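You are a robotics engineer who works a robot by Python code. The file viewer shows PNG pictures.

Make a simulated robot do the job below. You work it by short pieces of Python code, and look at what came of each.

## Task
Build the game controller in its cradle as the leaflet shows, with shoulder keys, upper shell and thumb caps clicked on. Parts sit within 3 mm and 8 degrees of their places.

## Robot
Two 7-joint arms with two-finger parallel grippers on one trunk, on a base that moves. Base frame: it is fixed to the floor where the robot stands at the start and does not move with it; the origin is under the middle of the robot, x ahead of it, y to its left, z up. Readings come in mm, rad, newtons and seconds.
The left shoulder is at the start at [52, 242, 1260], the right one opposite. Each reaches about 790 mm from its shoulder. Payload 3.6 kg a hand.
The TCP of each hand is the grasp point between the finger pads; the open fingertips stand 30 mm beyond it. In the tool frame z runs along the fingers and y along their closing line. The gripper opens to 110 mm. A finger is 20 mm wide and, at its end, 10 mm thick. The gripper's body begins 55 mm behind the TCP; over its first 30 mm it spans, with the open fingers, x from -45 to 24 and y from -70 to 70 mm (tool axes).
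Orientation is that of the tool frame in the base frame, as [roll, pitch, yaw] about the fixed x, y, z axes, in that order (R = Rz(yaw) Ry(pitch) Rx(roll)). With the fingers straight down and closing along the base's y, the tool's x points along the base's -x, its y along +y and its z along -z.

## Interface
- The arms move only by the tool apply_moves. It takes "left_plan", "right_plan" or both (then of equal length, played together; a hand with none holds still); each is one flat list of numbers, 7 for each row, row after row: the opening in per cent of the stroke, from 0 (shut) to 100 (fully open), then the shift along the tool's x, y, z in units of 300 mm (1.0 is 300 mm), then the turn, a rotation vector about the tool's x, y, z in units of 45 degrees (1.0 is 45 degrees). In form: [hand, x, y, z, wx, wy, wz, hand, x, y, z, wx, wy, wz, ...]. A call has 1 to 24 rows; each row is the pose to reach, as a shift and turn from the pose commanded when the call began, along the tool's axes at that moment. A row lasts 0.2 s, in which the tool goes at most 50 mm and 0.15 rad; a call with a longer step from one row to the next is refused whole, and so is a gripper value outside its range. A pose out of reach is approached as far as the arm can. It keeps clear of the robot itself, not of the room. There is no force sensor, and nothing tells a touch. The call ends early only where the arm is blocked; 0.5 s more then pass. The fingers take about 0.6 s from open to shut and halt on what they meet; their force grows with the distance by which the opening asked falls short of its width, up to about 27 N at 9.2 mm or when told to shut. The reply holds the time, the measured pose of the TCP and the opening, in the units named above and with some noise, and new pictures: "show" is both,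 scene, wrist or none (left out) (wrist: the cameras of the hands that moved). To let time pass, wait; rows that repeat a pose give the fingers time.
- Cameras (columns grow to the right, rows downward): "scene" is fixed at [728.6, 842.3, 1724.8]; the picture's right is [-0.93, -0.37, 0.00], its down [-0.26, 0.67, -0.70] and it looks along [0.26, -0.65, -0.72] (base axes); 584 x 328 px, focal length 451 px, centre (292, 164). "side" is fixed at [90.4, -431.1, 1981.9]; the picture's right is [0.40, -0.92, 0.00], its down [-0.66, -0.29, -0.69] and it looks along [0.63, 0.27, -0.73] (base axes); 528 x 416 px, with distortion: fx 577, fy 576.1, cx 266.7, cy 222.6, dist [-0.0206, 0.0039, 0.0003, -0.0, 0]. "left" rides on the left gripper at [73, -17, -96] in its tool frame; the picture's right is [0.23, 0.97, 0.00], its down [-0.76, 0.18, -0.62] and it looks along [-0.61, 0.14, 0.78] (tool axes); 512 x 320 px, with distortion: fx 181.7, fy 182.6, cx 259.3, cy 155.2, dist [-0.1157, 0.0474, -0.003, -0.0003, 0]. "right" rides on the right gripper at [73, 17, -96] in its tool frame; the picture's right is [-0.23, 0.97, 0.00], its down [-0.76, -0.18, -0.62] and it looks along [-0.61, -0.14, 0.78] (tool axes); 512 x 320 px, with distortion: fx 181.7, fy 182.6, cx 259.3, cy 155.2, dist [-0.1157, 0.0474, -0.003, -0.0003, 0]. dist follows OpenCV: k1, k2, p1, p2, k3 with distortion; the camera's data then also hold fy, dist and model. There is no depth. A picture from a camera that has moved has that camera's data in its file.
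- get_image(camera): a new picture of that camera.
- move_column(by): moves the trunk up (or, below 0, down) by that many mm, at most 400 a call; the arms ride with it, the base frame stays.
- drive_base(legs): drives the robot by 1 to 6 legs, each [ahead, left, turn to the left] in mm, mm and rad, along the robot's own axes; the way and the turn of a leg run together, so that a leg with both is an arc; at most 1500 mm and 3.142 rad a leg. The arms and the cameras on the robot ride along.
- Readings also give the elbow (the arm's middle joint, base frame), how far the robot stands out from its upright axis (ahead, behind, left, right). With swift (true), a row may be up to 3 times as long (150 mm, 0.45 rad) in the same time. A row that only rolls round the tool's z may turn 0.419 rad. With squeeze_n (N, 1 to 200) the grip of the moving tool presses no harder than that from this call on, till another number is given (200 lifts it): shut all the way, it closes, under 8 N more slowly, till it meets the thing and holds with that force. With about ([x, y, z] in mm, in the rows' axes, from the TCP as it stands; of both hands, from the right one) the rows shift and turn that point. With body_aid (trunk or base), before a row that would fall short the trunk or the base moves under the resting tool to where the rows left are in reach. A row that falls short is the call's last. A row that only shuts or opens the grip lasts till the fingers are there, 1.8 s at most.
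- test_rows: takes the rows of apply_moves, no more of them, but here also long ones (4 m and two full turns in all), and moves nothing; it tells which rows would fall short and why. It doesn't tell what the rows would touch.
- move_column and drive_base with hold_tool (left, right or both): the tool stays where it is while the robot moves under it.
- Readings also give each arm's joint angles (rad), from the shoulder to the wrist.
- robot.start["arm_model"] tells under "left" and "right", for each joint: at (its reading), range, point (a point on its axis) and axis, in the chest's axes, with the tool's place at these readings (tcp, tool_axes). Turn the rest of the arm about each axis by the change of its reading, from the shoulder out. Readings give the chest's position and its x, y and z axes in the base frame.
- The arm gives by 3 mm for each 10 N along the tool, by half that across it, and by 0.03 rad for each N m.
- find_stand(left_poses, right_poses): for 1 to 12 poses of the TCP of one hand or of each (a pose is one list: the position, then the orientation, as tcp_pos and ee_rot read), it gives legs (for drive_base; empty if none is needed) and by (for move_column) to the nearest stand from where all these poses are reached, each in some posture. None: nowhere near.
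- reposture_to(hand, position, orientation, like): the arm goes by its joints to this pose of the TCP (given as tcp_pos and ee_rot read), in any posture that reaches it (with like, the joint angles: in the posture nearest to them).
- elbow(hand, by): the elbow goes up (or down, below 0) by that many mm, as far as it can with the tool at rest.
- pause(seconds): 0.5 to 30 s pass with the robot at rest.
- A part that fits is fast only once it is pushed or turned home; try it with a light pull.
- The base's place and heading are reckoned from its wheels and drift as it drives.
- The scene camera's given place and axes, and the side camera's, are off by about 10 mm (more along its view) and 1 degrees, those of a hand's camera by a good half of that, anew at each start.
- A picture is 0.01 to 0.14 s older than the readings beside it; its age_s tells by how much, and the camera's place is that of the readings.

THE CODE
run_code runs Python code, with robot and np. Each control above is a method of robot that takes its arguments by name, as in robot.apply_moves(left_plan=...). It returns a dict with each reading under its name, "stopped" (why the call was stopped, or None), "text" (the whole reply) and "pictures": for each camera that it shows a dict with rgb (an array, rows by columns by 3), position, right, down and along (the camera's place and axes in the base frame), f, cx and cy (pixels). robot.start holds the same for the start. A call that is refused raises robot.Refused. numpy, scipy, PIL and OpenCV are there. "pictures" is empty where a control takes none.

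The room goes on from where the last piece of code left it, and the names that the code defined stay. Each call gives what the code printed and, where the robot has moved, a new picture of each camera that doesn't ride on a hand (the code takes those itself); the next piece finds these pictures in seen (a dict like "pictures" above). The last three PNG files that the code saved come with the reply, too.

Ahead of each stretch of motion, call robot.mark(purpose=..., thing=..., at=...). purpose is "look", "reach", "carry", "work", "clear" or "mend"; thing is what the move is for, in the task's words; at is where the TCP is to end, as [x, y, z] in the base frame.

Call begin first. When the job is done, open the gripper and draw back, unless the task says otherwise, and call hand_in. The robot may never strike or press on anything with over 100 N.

Request:
begin()

```text
The code runs in /workdir/runs/start0.
clock: 0.0
left_tcp_pos: [472.3, 242.8, 1016.9]
left_ee_rot: [-3.139, 0.0, -3.14]
left_opening: 109.9
left_joint angles: [1.208, 0.796, -1.124, 1.78, 2.039, -2.162, 1.644]
left_elbow: [271.6, 445.4, 1166.8]
right_tcp_pos: [569.8, -216.7, 1095.5]
right_ee_rot: [3.141, -0.001, 3.096]
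right_opening: 110.0
right_joint angles: [1.876, 0.536, -1.864, 1.264, -1.88, 1.756, -2.95]
right_elbow: [330.9, -376.0, 1311.9]
trunk travel left (down, up): [-375.0, 388.0]
robot x, y, heading: [1.6, -3.6, 0.002]
stands out: [619.0, 309.0, 522.0, 451.0]
chest position: [31.5, -0.5, 1262.3]
chest axes: [[0.996, 0.0, -0.0892], [0.0, 1.0, 0.0], [0.0892, 0.0, 0.996]]
at 0 s; pictures: scene, side
```

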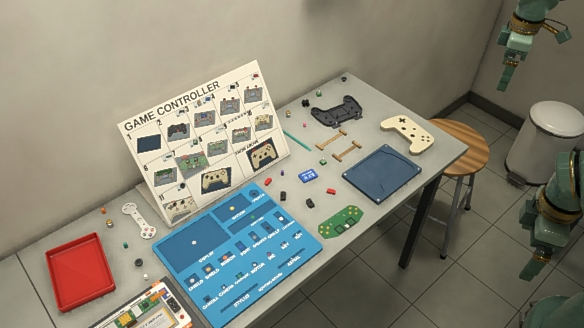

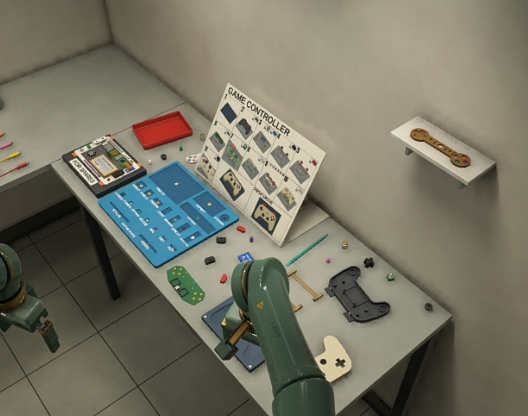

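```python
import cv2, json
from PIL import Image
print(robot.start.keys())
for k,v in robot.start.items():
    if k not in('pictures','text'): print(k,v)
for k,p in robot.start['pictures'].items():
    print(k,{a:b for a,b in p.items() if a!='rgb'},p['rgb'].shape)
def save(img,name,s=3,box=None):
    if isinstance(img,dict): img=img['rgb']
    if box: img=img[box[1]:box[3],box[0]:box[2]]
    im=cv2.resize(np.ascontiguousarray(img),None,fx=s,fy=s,interpolation=cv2.INTER_CUBIC)
    Image.fromarray(im).save(name)
P=robot.start['pictures']
save(P['scene'],'a.png',4,(100,50,480,300))
save(P['side'],'b.png',4,(130,70,460,400))
```

```text
dict_keys(['stopped', 'text', 'clock', 'left_tcp_pos', 'left_ee_rot', 'left_opening', 'left_joint angles', 'left_elbow', 'right_tcp_pos', 'right_ee_rot', 'right_opening', 'right_joint angles', 'right_elbow', 'trunk travel left (down, up)', 'robot x, y, heading', 'stands out', 'chest position', 'chest axes', 'pictures', 'arm_model'])
stopped None
clock 0.0
left_tcp_pos [472.3, 242.8, 1016.9]
left_ee_rot [-3.139, 0.0, -3.14]
left_opening 109.9
left_joint angles [1.208, 0.796, -1.124, 1.78, 2.039, -2.162, 1.644]
left_elbow [271.6, 445.4, 1166.8]
right_tcp_pos [569.8, -216.7, 1095.5]
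right_ee_rot [3.141, -0.001, 3.096]
right_opening 110.0
right_joint angles [1.876, 0.536, -1.864, 1.264, -1.88, 1.756, -2.95]
right_elbow [330.9, -376.0, 1311.9]
trunk travel left (down, up) [-375.0, 388.0]
robot x, y, heading [1.6, -3.6, 0.002]
stands out [619.0, 309.0, 522.0, 451.0]
chest position [31.5, -0.5, 1262.3]
chest axes [[0.996, 0.0, -0.0892], [0.0, 1.0, 0.0], [0.0892, 0.0, 0.996]]
arm_model {'left': {'at': [1.20707, 0.79517, -1.12417, 1.77971, 2.03942, -2.16246, 1.64427], 'range': [[-1.15192, 2.96706], [-0.40143, 2.56563], [-2.56563, 2.56563], [0.03491, 2.51327], [-2.86234, 2.86234], [-2.86234, 2.86234], [-3.00197, 3.00197]], 'point': [[19.3, 173.6, 0.2], [19.3, 241.7, 0.2], [80.5, 308.5, -23.1], [245.5, 446.0, -72.3], [324.3, 392.0, -57.8], [442.5, 242.0, -14.2], [447.4, 242.0, -69.0]], 'axis': [[0.0, -1.0, 0.0], [0.3553, 0.0, 0.9348], [-0.6545, -0.714, 0.2487], [-0.0322, -0.3023, -0.9527], [-0.6033, 0.7658, -0.2226], [-0.9048, 0.0628, 0.4211], [-0.0892, -0.0001, 0.996]], 'slides': [False, False, False, False, False, False, False], 'tcp': [459.4, 242.0, -203.4], 'tool_axes': [[-0.996, -0.0009, -0.0892], [-0.0009, 1.0, 0.0], [0.0892, 0.0001, -0.996]]}, 'right': {'at': [1.87571, 0.53547, -1.86331, 1.26327, -1.88007, 1.75563, -2.95013], 'range': [[-1.15192, 2.96706], [-0.40143, 2.56563], [-2.56563, 2.56563], [0.03491, 2.51327], [-2.86234, 2.86234], [-2.86234, 2.86234], [-3.00197, 3.00197]], 'point': [[19.3, -173.7, 0.2], [19.3, -241.7, 0.2], [96.1, -289.5, 24.4], [291.3, -376.9, 77.2], [380.6, -340.3, 81.5], [532.4, -216.8, 72.9], [537.3, -216.8, 18.2]], 'axis': [[0.0, -1.0, 0.0], [0.3008, 0.0, -0.9537], [0.8202, -0.5102, 0.2587], [-0.1478, 0.2479, 0.9574], [0.775, 0.6305, -0.0437], [-0.0803, 0.8567, -0.5095], [0.0891, -0.0001, -0.996]], 'slides': [False, False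, False, False, False, False, False], 'tcp': [549.3, -216.8, -116.3], 'tool_axes': [[-0.995, 0.0462, -0.089], [0.0461, 0.9989, 0.004], [0.0891, -0.0001, -0.996]]}}
scene {'position': array([ 728.6,  842.3, 1724.8]), 'right': array([-0.9306, -0.3661,  0.    ]), 'down': array([-0.262 ,  0.666 , -0.6984]), 'along': array([ 0.2557, -0.6499, -0.7157]), 'f': 450.6, 'cx': 292.0, 'cy': 164.0, 'age_s': 0.048} (328, 584, 3)
right {'position': array([ 497.3, -195.7, 1192.6]), 'right': array([ 2.727e-01,  9.621e-01, -9.000e-04]), 'down': array([ 0.753 , -0.2128,  0.6226]), 'along': array([ 0.5989, -0.1705, -0.7825]), 'f': 181.7, 'cx': 259.3, 'cy': 155.2, 'fy': 182.6, 'dist': array([-0.1157,  0.0474, -0.003 , -0.0003,  0.    ]), 'model': 'radial', 'age_s': 0.037} (320, 512, 3)
left {'position': array([ 401. ,  225. , 1112.6]), 'right': array([-0.2276,  0.9737,  0.001 ]), 'down': array([0.7626, 0.1777, 0.622 ]), 'along': array([ 0.6055,  0.1423, -0.783 ]), 'f': 181.7, 'cx': 259.3, 'cy': 155.2, 'fy': 182.6, 'dist': array([-0.1157,  0.0474, -0.003 , -0.0003,  0.    ]), 'model': 'radial', 'age_s': 0.022} (320, 512, 3)
side {'position': array([  90.4, -431.1, 1981.9]), 'right': array([ 0.3993, -0.9168,  0.    ]), 'down': array([-0.6649, -0.2895, -0.6886]), 'along': array([ 0.6313,  0.2749, -0.7252]), 'f': 577.0, 'cx': 266.7, 'cy': 222.6, 'fy': 576.1, 'dist': array([-0.0206,  0.0039,  0.0003, -0.    ,  0.    ]), 'model': 'radial', 'age_s': 0.034} (416, 528, 3)
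at 0 s; pictures: a.png, b.png
```

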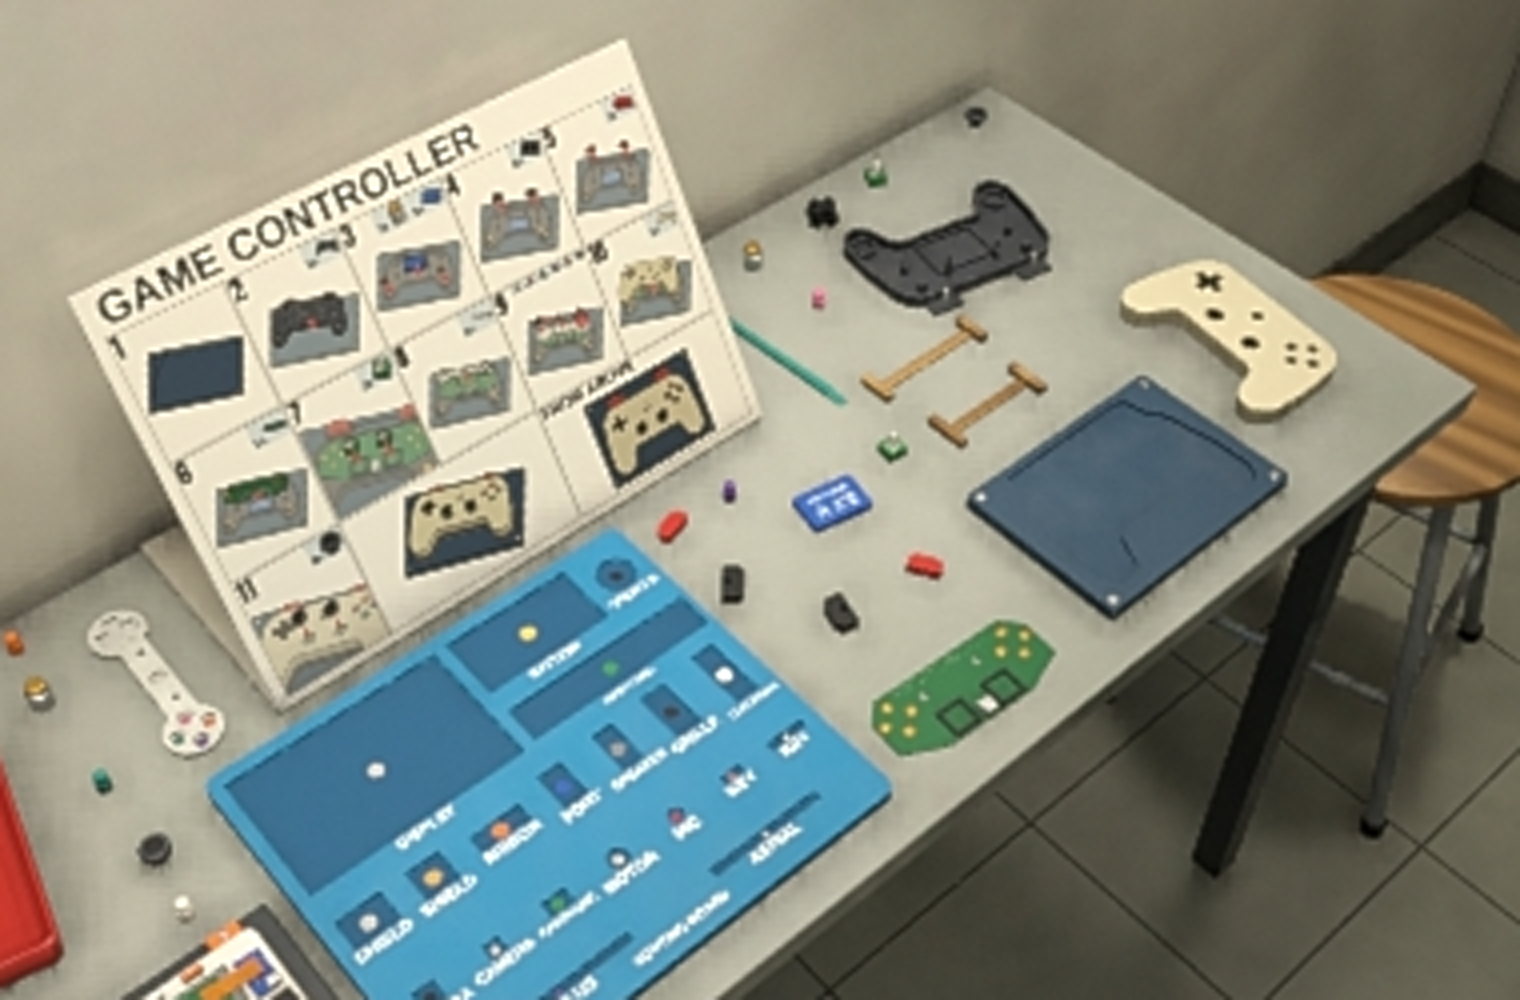

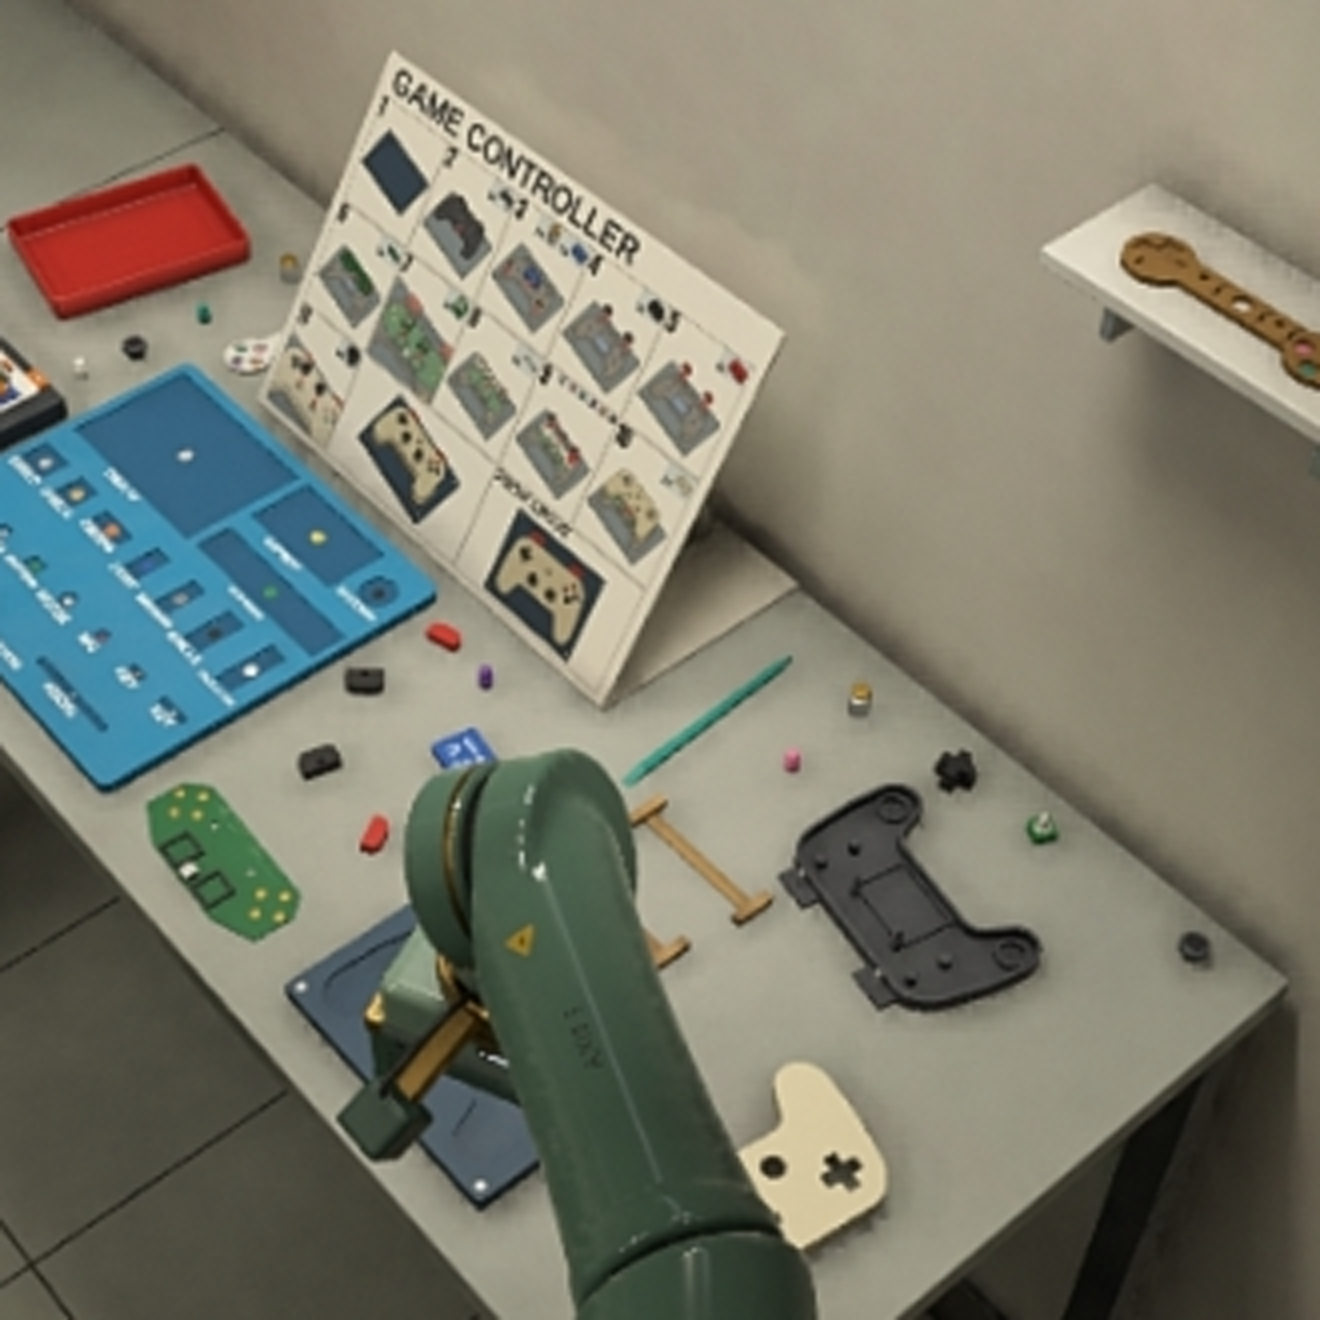

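```python
save(P['left'],'a.png',3)
save(P['right'],'b.png',3)
save(P['scene'],'c.png',3)
```

```text
at 0 s; pictures: a.png, b.png, c.png
```

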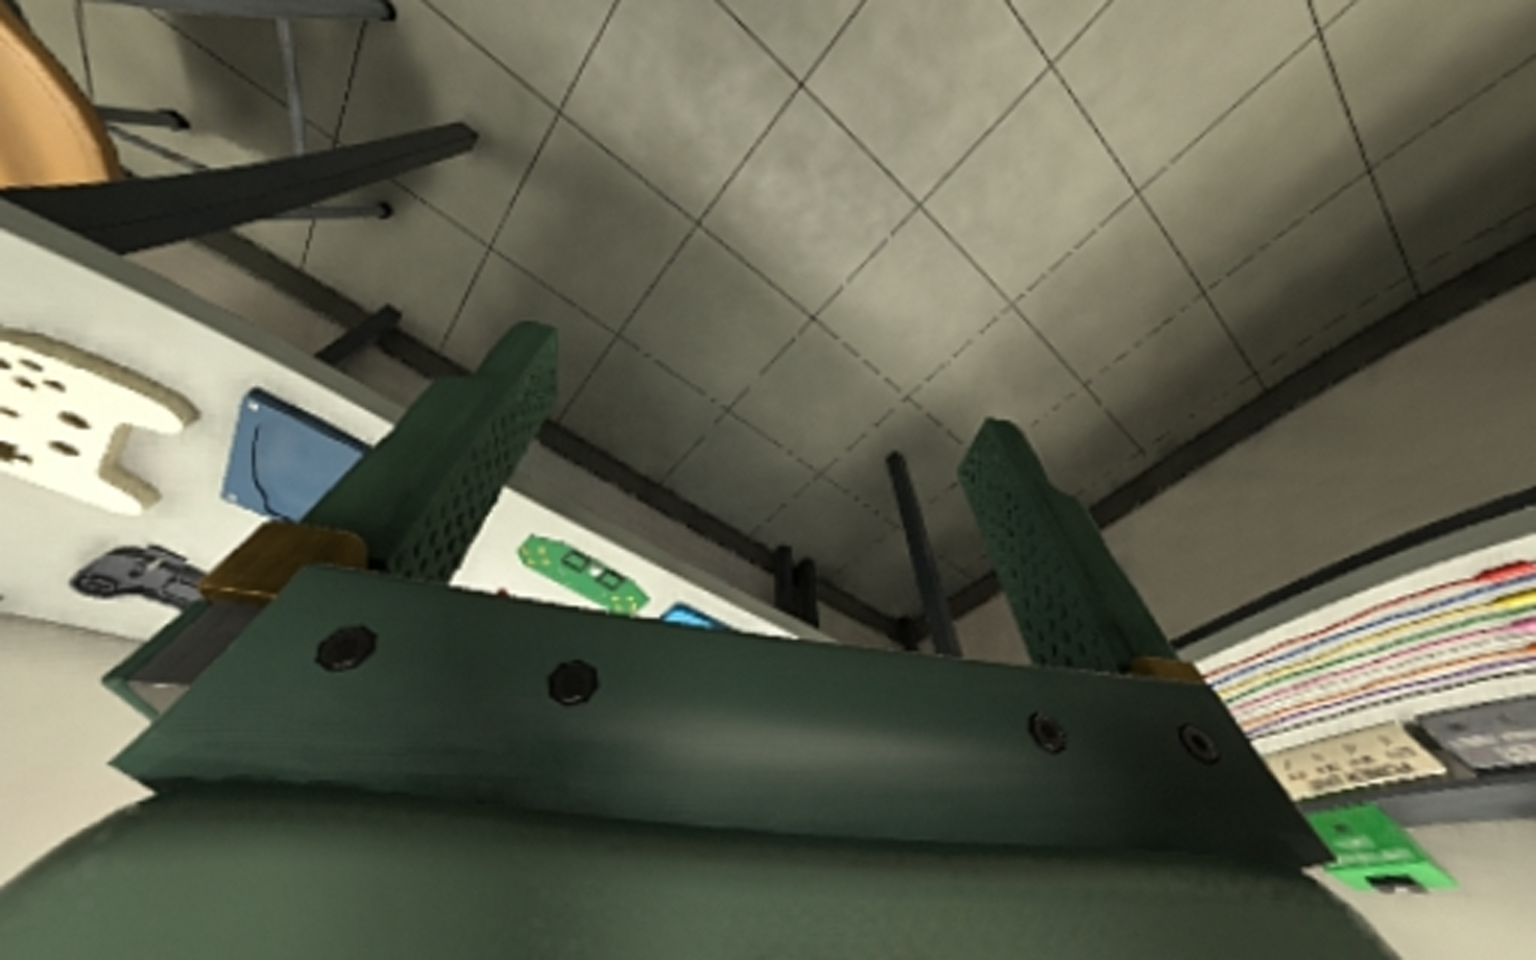

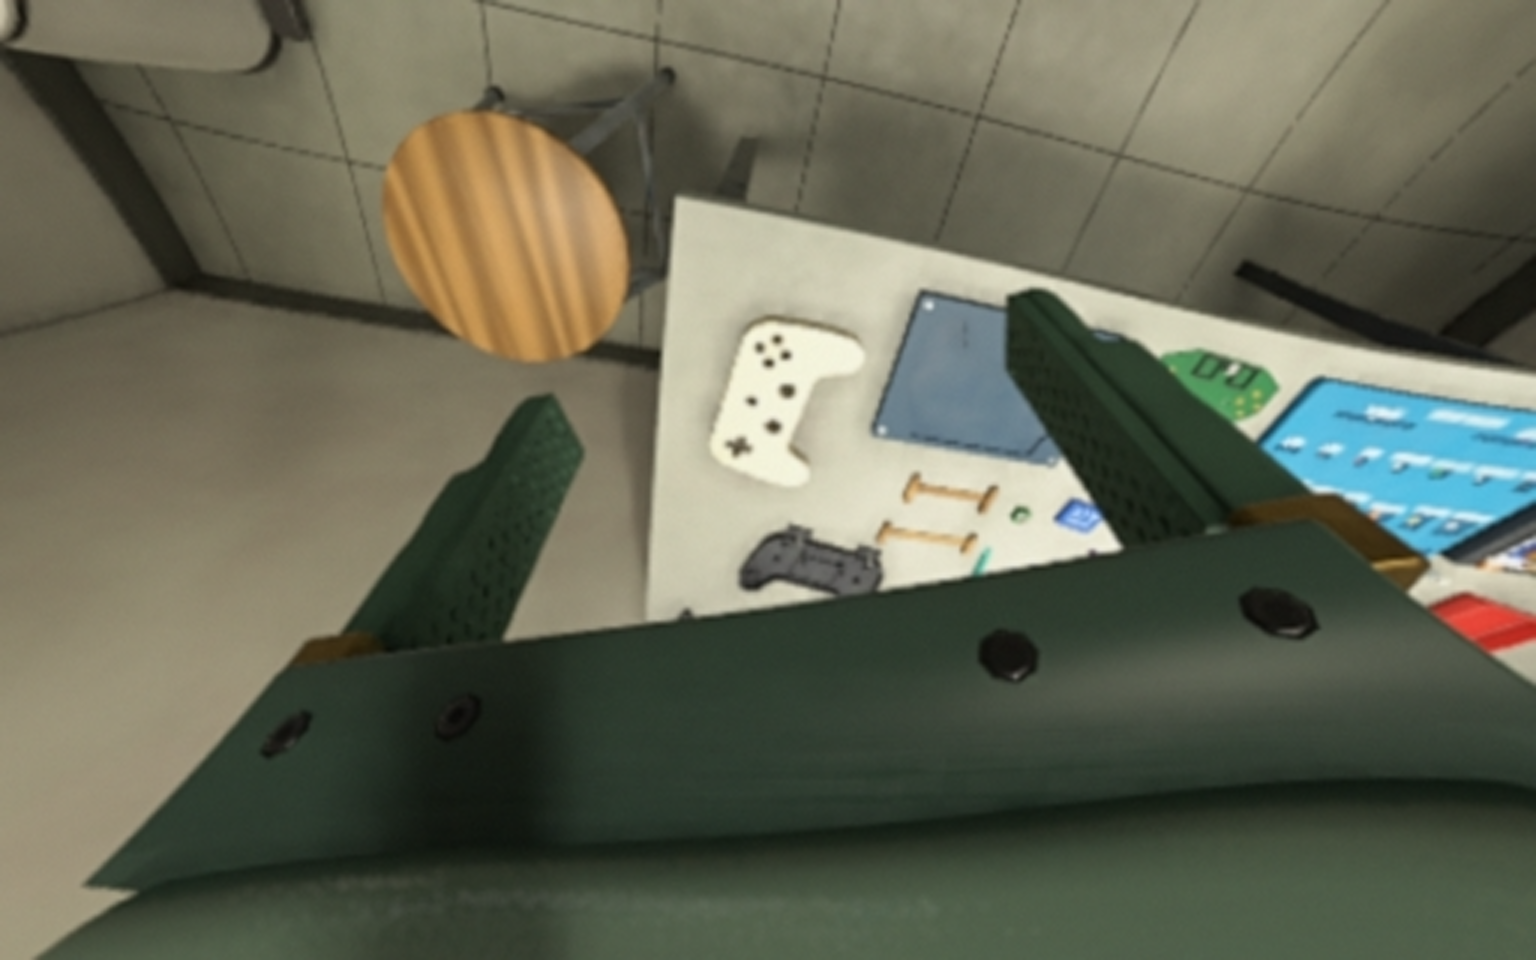

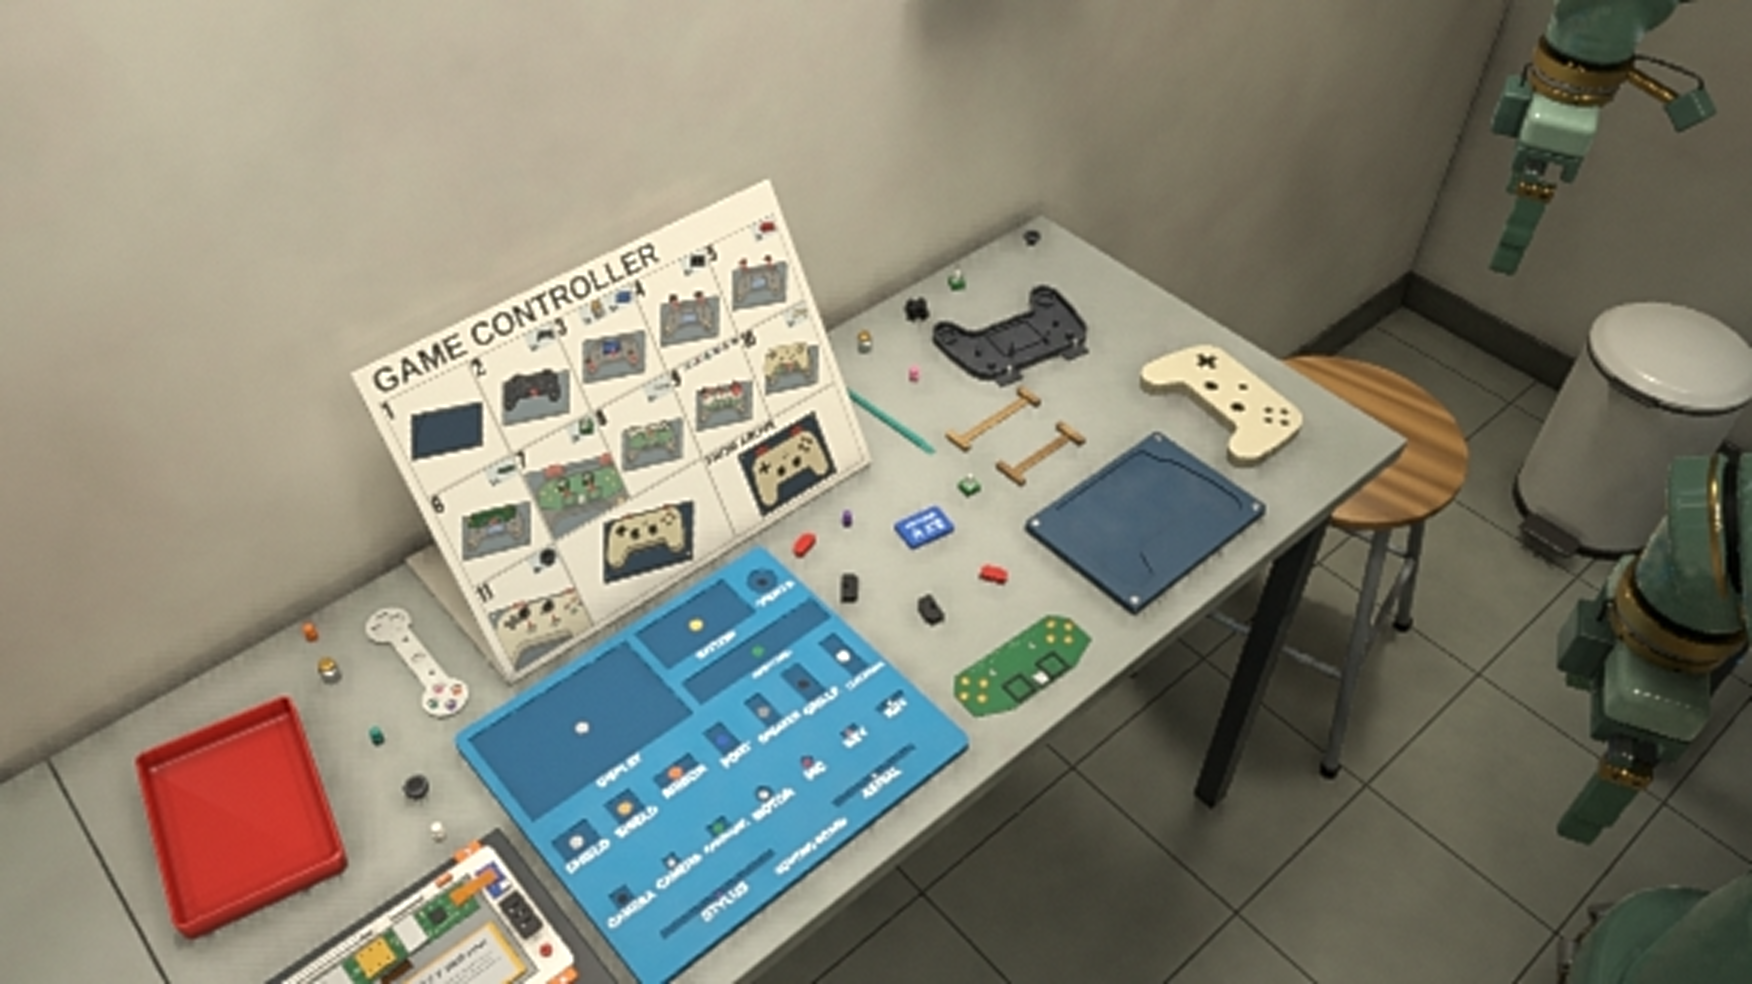

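```python
from scipy.spatial.transform import Rotation as Rot
from scipy.optimize import least_squares
def camK(c):
    return np.array([[c['f'],0,c['cx']],[0,c.get('fy',c['f']),c['cy']],[0,0,1.]]), np.array(c.get('dist',np.zeros(5)),float)
def camR(c):
    R=np.array([c['right'],c['down'],c['along']],float).T
    U,S,V=np.linalg.svd(R); return U@V
def undist(c,uv):
    K,d=camK(c); uv=np.array(uv,float).reshape(-1,2)
    xd=np.c_[(uv[:,0]-K[0,2])/K[0,0],(uv[:,1]-K[1,2])/K[1,1]]
    x=xd.copy()
    for i in range(60):
        r2=(x**2).sum(1); rad=1+d[0]*r2+d[1]*r2**2+d[4]*r2**3
        dx=np.c_[2*d[2]*x[:,0]*x[:,1]+d[3]*(r2+2*x[:,0]**2), d[2]*(r2+2*x[:,1]**2)+2*d[3]*x[:,0]*x[:,1]]
        x=0.5*x+0.5*(xd-dx)/rad[:,None]
    return x
def ray(c,uv):
    x=undist(c,uv); v=np.c_[x,np.ones(len(x))]@camR(c).T
    return v/np.linalg.norm(v,axis=1,keepdims=True)
def proj(c,X):
    K,d=camK(c); X=np.array(X,float).reshape(-1,3)
    q=(X-np.array(c['position']))@camR(c)
    z=np.maximum(q[:,2],1e-3)
    x=q[:,:2]/z[:,None]; r2=(x**2).sum(1); rad=1+d[0]*r2+d[1]*r2**2+d[4]*r2**3
    dx=np.c_[2*d[2]*x[:,0]*x[:,1]+d[3]*(r2+2*x[:,0]**2), d[2]*(r2+2*x[:,1]**2)+2*d[3]*x[:,0]*x[:,1]]
    xd=x*rad[:,None]+dx
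    return np.c_[xd[:,0]*K[0,0]+K[0,2],xd[:,1]*K[1,1]+K[1,2]]
def onz(c,uv,z):
    v=ray(c,uv); o=np.array(c['position']); t=(z-o[2])/v[:,2]
    return (o+v*t[:,None]).squeeze()
def tri(obs):
    A=np.zeros((3,3));b=np.zeros(3)
    for c,uv in obs:
        v=ray(c,uv)[0]; M=np.eye(3)-np.outer(v,v); A+=M; b+=M@np.array(c['position'])
    X=np.linalg.solve(A,b)
    return X,[np.round(proj(c,X)[0]-uv,1) for c,uv in obs]
def up(uv,s,box=(0,0)): # enlarged px -> raw px
    uv=np.array(uv,float); return (uv+0.5)/s-0.5+np.array(box[:2])
np.set_printoptions(precision=1,suppress=True,linewidth=150)
S0=lambda uv: up(uv,4,(100,50)); D0=lambda uv: up(uv,4,(130,70)); R0=lambda uv: up(uv,3)
pairs={'tablecorner':((990,88),(1288,985)),'cradleScrewFL':((1112,600),(301,988)),'cradleScrewFR':((1275,475),(481,1186)),
'pink':((818,298),(792,760)),'purple':((729,491),(486,677)),'matdot':((376,770),(185,455)),'matdotY':((528,633),(318,537)),
'leafTR':((626,39),(786,331)),'leafTL':((68,298),(392,50)),'leafBR':((762,418),(605,710)),'leafBL':((280,712),(258,402)),
'white':((182,906),(80,366)),'cap1':((154,848),(134,347)),'cap2':((975,116),(1193,946))}
for k,(a,b) in pairs.items():
    print(k,*tri([(P['scene'],S0(a)),(P['side'],D0(b))]))
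print(tri([(P['scene'],S0((1275,475))),(P['right'],R0((928,305)))]))
print(tri([(P['side'],D0((481,1186))),(P['right'],R0((928,305)))]))
print(tri([(P['scene'],S0((1476,386))),(P['right'],R0((676,196)))]))
```

```text
tablecorner [1044.7 -530.3  771.8] [array([1.6, 2.1]), array([ 2.1, -3.3])]
cradleScrewFL [789.9  33.7 781.6] [array([2.9, 3. ]), array([ 3. , -3.3])]
cradleScrewFR [ 709.4 -126.2  779.9] [array([2.6, 2.5]), array([ 3. , -3.4])]
pink [1084.6 -184.   783.4] [array([1.9, 2.3]), array([ 1.9, -2.9])]
purple [1069.9   37.1  784.3] [array([2.1, 2.6]), array([ 1.9, -2.8])]
matdot [1179.9  340.5  791.1] [array([2.4, 2.9]), array([ 1.8, -2.5])]
matdotY [1143.3  207.5  788.1] [array([2.2, 2.6]), array([ 1.7, -2.5])]
leafTR [1207.  -113.3 1038.3] [array([1.1, 1.6]), array([ 0.9, -1.8])]
leafTL [1388.7  257.1 1044.6] [array([1.4, 1.8]), array([ 0.6, -1.6])]
leafBR [1079.4  -48.4  776.9] [array([1.8, 2.1]), array([ 1.7, -2.5])]
leafBL [1261.1  322.   786.6] [array([2.4, 2.9]), array([ 1.6, -2.6])]
white [1233.8  466.   795.8] [array([2.7, 3.2]), array([ 1.7, -2.5])]
cap1 [1271.7  439.3  795.5] [array([2.6, 3.1]), array([ 1.6, -2.5])]
cap2 [1041.3 -468.   782.9] [array([1.6, 2.1]), array([ 2. , -3.1])]
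(array([ 706.1, -130.2,  773.5]), [array([3.6, 3.4]), array([-0.9,  5.9])])
(array([ 661.1, -139.5,  846.8]), [array([-1.2,  1.2]), array([-0.4,  1.8])])
(array([ 576.6, -298.8,  760.5]), [array([4.3, 2.8]), array([0.3, 7.2])])
at 0 s; pictures: none, as the robot has not moved
```

```python
import time
def grab(cam,n=1):
    acc=None;rs=[]
    for i in range(n):
        r=robot.get_image(camera=cam); p=r['pictures'][cam]; rs.append(r)
        acc=p['rgb'].astype(float) if acc is None else acc+p['rgb']
    c=dict(p); c['rgb']=np.clip(acc/n,0,255).round().astype(np.uint8); c['rs']=[{k:v for k,v in r.items() if k!='pictures'} for r in rs]
    return c
t=time.time()
SC0=grab('scene',10); SD0=grab('side',10)
print(time.time()-t)
print(SC0['rs'][0])
for r in SC0['rs']: print({k:v for k,v in r.items() if k in('clock','left_tcp_pos','left_ee_rot')})
def rect(c,quad,W,H,name):
    M=cv2.getPerspectiveTransform(np.float32(quad),np.float32([[0,0],[W,0],[W,H],[0,H]]))
    im=cv2.warpPerspective(c['rgb'],M,(W,H),flags=cv2.INTER_LANCZOS4); Image.fromarray(im).save(name); return im
rect(SC0,[S0((68,298)),S0((626,39)),S0((762,418)),S0((280,712))],1400,1000,'a.png')
rect(SD0,[D0((392,50)),D0((786,331)),D0((605,710)),D0((258,402))],1400,1000,'b.png')
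```

```text
10.073988676071167
{'stopped': None, 'text': 'taken', 'taken': ''}
{}
{}
{}
{}
{}
{}
{}
{}
{}
{}
at 0 s; pictures: a.png, b.png
```

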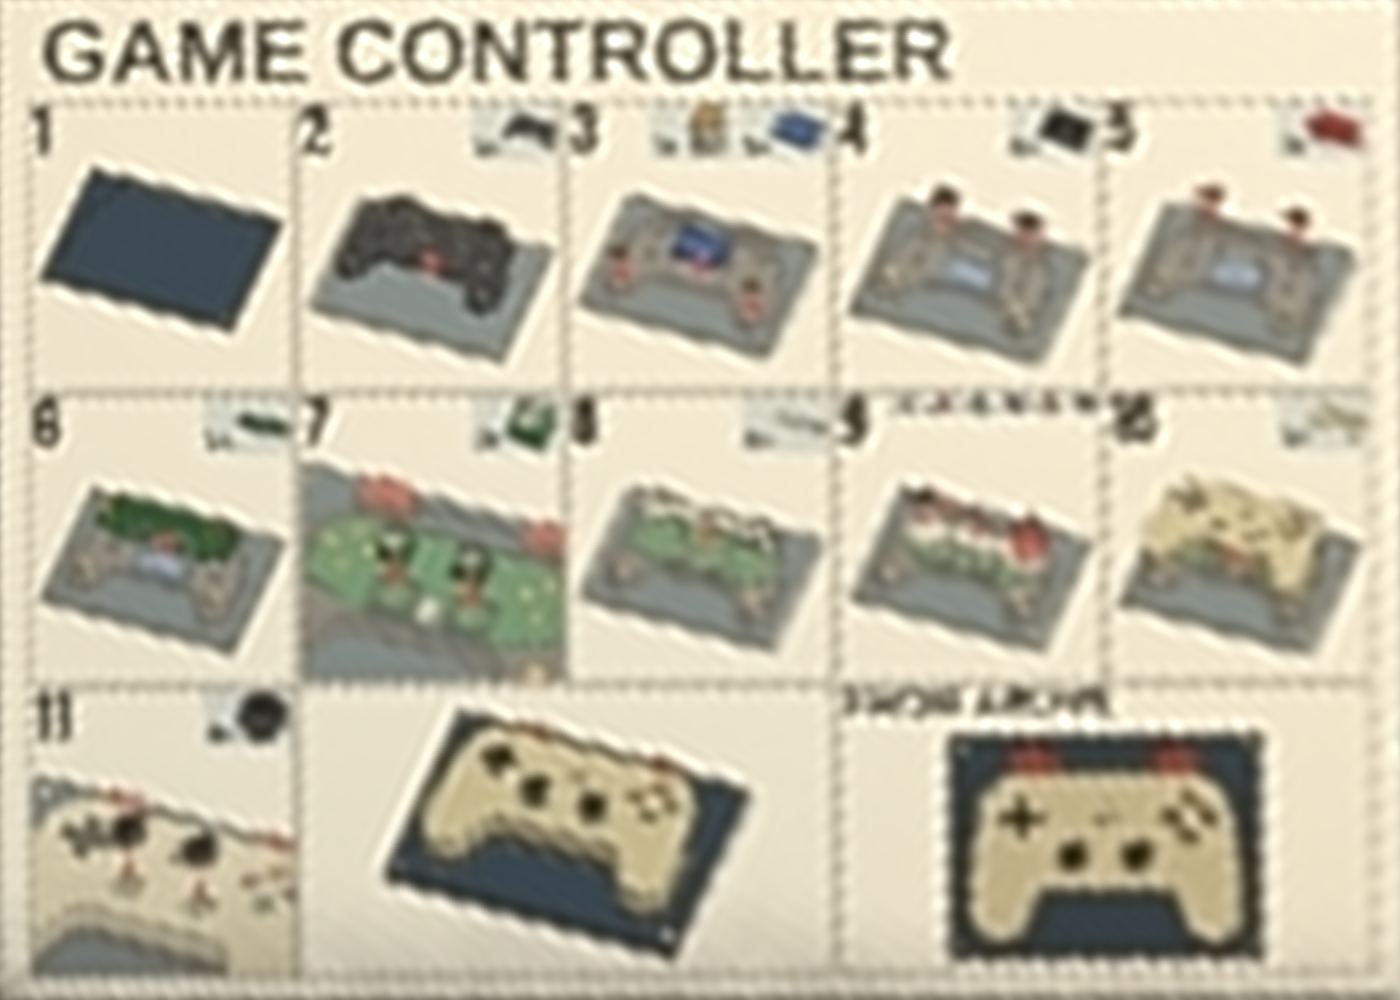

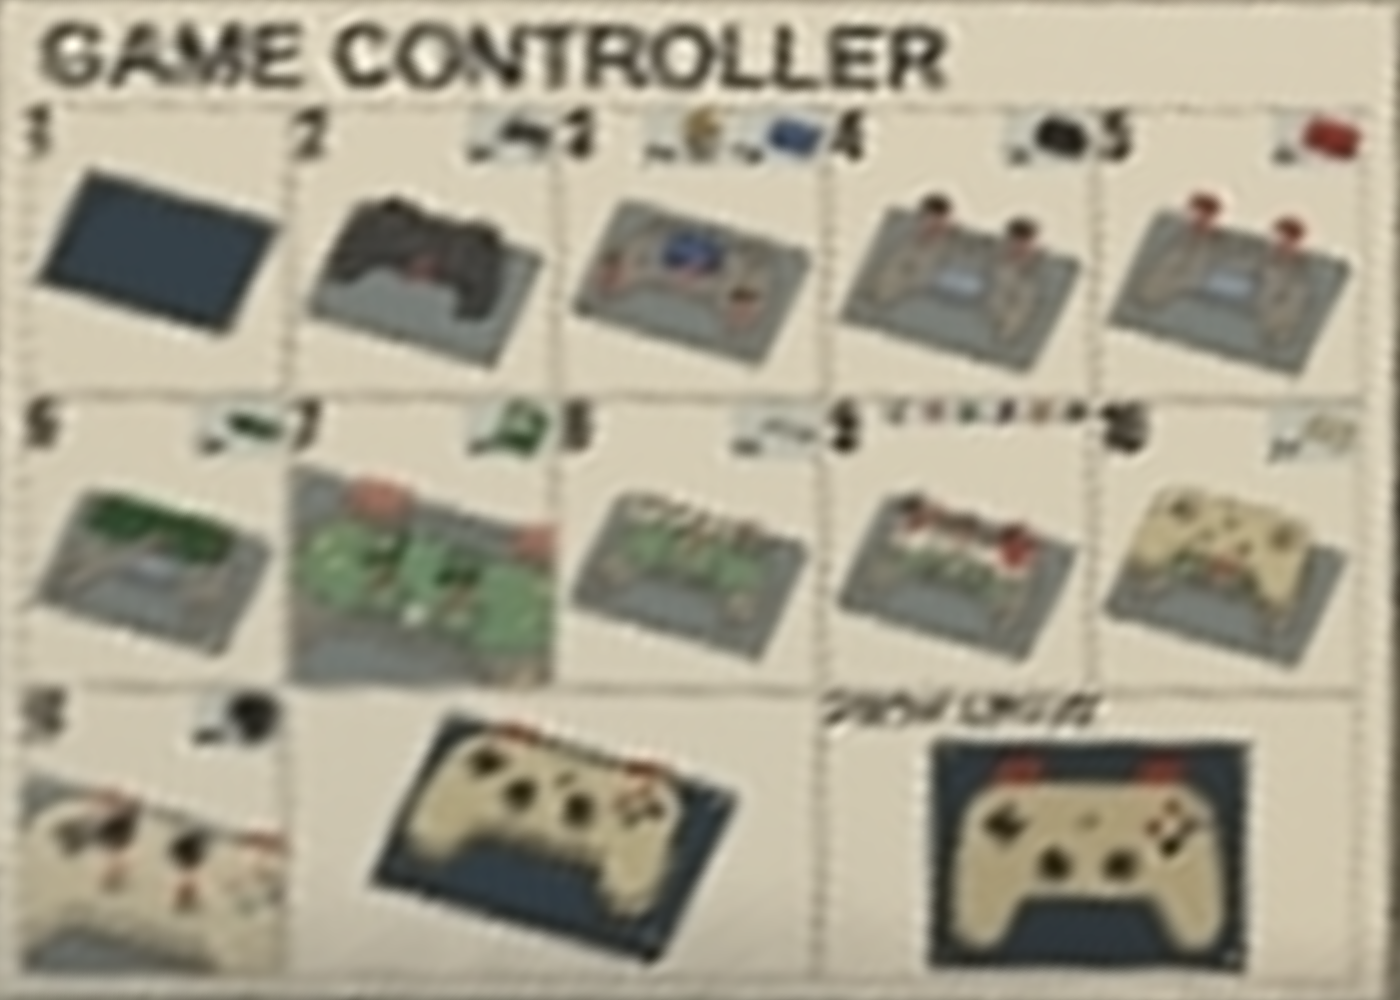

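```python
def adj(c,d):
    c=dict(c); R=Rot.from_rotvec(d[3:6]).as_matrix()@camR(c)
    c['position']=np.array(c['position'])+d[:3]; c['right'],c['down'],c['along']=R.T; return c
obs=[]
for k,(a,b) in pairs.items(): obs.append([('scene',S0(a)),('side',D0(b))])
obs[2].append(('right',R0((928,305))))
obs.append([('scene',S0((1476,386))),('right',R0((676,196)))])
obs.append([('scene',S0((1143,383))),('right',R0((881,430))),('left',R0((231,498)))])
obs[2].append(('left',R0((253,406))))
obs.append([('scene',S0((1211,281))),('side',D0((841,1170))),('right',R0((738,446)))])
obs.append([('scene',S0((1214,314))),('side',D0((772,1166))),('right',R0((773,426))),('left',R0((64,449)))])
obs.append([('scene',S0((989,704))),('side',D0((188,871))),('right',R0((1232,369))),('left',R0((596,570)))])
names=['scene','side','right','left']
X0=np.array([tri([(P[n],uv) for n,uv in o])[0] for o in obs])
def res(p):
    cs={n:adj(P[n],p[6*i:6*i+6]) for i,n in enumerate(names)}
    X=p[24:].reshape(-1,3); r=[]
    for o,x in zip(obs,X):
        for n,uv in o: r+=list((proj(cs[n],x)[0]-uv)/0.5)
    for i,n in enumerate(names):
        s=1 if i<2 else 0.5
        r+=list(p[6*i:6*i+3]/(10*s))+list(p[6*i+3:6*i+6]/(0.0175*s))
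    r+=[(X[0,2]-X[14,2])/1,(X[1,2]-X[2,2])/1,(X[5,2]-X[6,2])/1,(X[7,2]-X[8,2])/1,(X[9,2]-X[10,2])/1,(X[12,2]-X[13,2])/1]
    return np.array(r)
sol=least_squares(res,np.r_[np.zeros(24),X0.ravel()],x_scale='jac')
print(np.round(sol.x[:24].reshape(4,6)*[1,1,1,57.3,57.3,57.3],2)); print(sol.x[24:].reshape(-1,3)); print(np.abs(sol.fun).max(),sol.cost)
SC=adj(SC0,sol.x[:6]); SD=adj(SD0,sol.x[6:12]); XX=sol.x[24:].reshape(-1,3)
dSC=sol.x[:6].copy(); dSD=sol.x[6:12].copy()
```

```text
[[-5.7  4.3  8.2  0.5  0.9 -0.1]
 [ 1.9  3.3 -6.8 -0.2  0.2 -0.4]
 [ 3.3 -1.1 -1.3 -0.3 -0.2 -0.1]
 [-2.4 -0.8  0.9 -0.   0.  -0.2]]
[[1030.7 -535.2  760.1]
 [ 777.4   29.5  772.8]
 [ 696.  -129.6  773. ]
 [1073.8 -190.1  769.5]
 [1060.9   31.1  769. ]
 [1176.9  336.1  769.5]
 [1137.4  202.   769.5]
 [1200.  -120.9 1024.5]
 [1390.2  250.2 1024.4]
 [1069.4  -54.4  762.8]
 [1259.9  317.1  763. ]
 [1234.2  463.3  771.2]
 [1272.4  436.1  770.8]
 [1028.  -473.2  770.9]
 [ 566.6 -296.9  760.2]
 [ 806.8 -186.7  774.6]
 [ 783.6 -319.   780.1]
 [ 772.2 -281.4  777.9]
 [ 831.8  140.8  767. ]]
0.9217618598100874 5.133849141856365
at 0 s; pictures: none, as the robot has not moved
```

```python
TH=np.radians(-27.2); O=np.array([566.6,-296.9,0.])
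RT=Rot.from_euler('z',TH).as_matrix()
T2B=lambda p: np.array(p,float)@RT.T+O
B2T=lambda p: (np.array(p,float)-O)@RT
def ortho(c,xr,yr,z,s,f=T2B,grid=50,interp=cv2.INTER_CUBIC):
    # picture: up = +X, left = +Y
    H=int((xr[1]-xr[0])*s); W=int((yr[1]-yr[0])*s)
    yy,xx=np.meshgrid(yr[1]-(np.arange(W)+.5)/s, xr[1]-(np.arange(H)+.5)/s)
    pts=f(np.c_[xx.ravel(),yy.ravel(),np.full(xx.size,z)])
    uv=proj(c,pts).astype(np.float32)
    im=cv2.remap(c['rgb'],uv[:,0].reshape(H,W),uv[:,1].reshape(H,W),interp)
    if grid:
        for x in np.arange(np.ceil(xr[0]/grid)*grid,xr[1],grid):
            r=int((xr[1]-x)*s); cv2.line(im,(0,r),(12,r),(255,255,0),1); cv2.putText(im,'%d'%x,(14,r+4),0,0.45,(255,255,0),1)
            for y in np.arange(np.ceil(yr[0]/grid)*grid,yr[1],grid):
                cc=int((yr[1]-y)*s); cv2.drawMarker(im,(cc,r),(255,0,255),cv2.MARKER_CROSS,5,1)
        for y in np.arange(np.ceil(yr[0]/grid)*grid,yr[1],grid):
            cc=int((yr[1]-y)*s); cv2.putText(im,'%d'%y,(cc-12,14),0,0.45,(255,255,0),1)
    return im
def sv(im,n): Image.fromarray(im).save(n)
sv(ortho(SC,(-20,560),(-20,600),766,2.2),'a.png')
sv(ortho(SD,(-20,560),(-20,600),766,2.2),'b.png')
sv(ortho(SC,(-20,560),(560,1300),766,2),'c.png')
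print(B2T([1.6,-3.6,0]))
```

```text
[-636.6    2.6    0. ]
at 0 s; pictures: a.png, b.png, c.png
```

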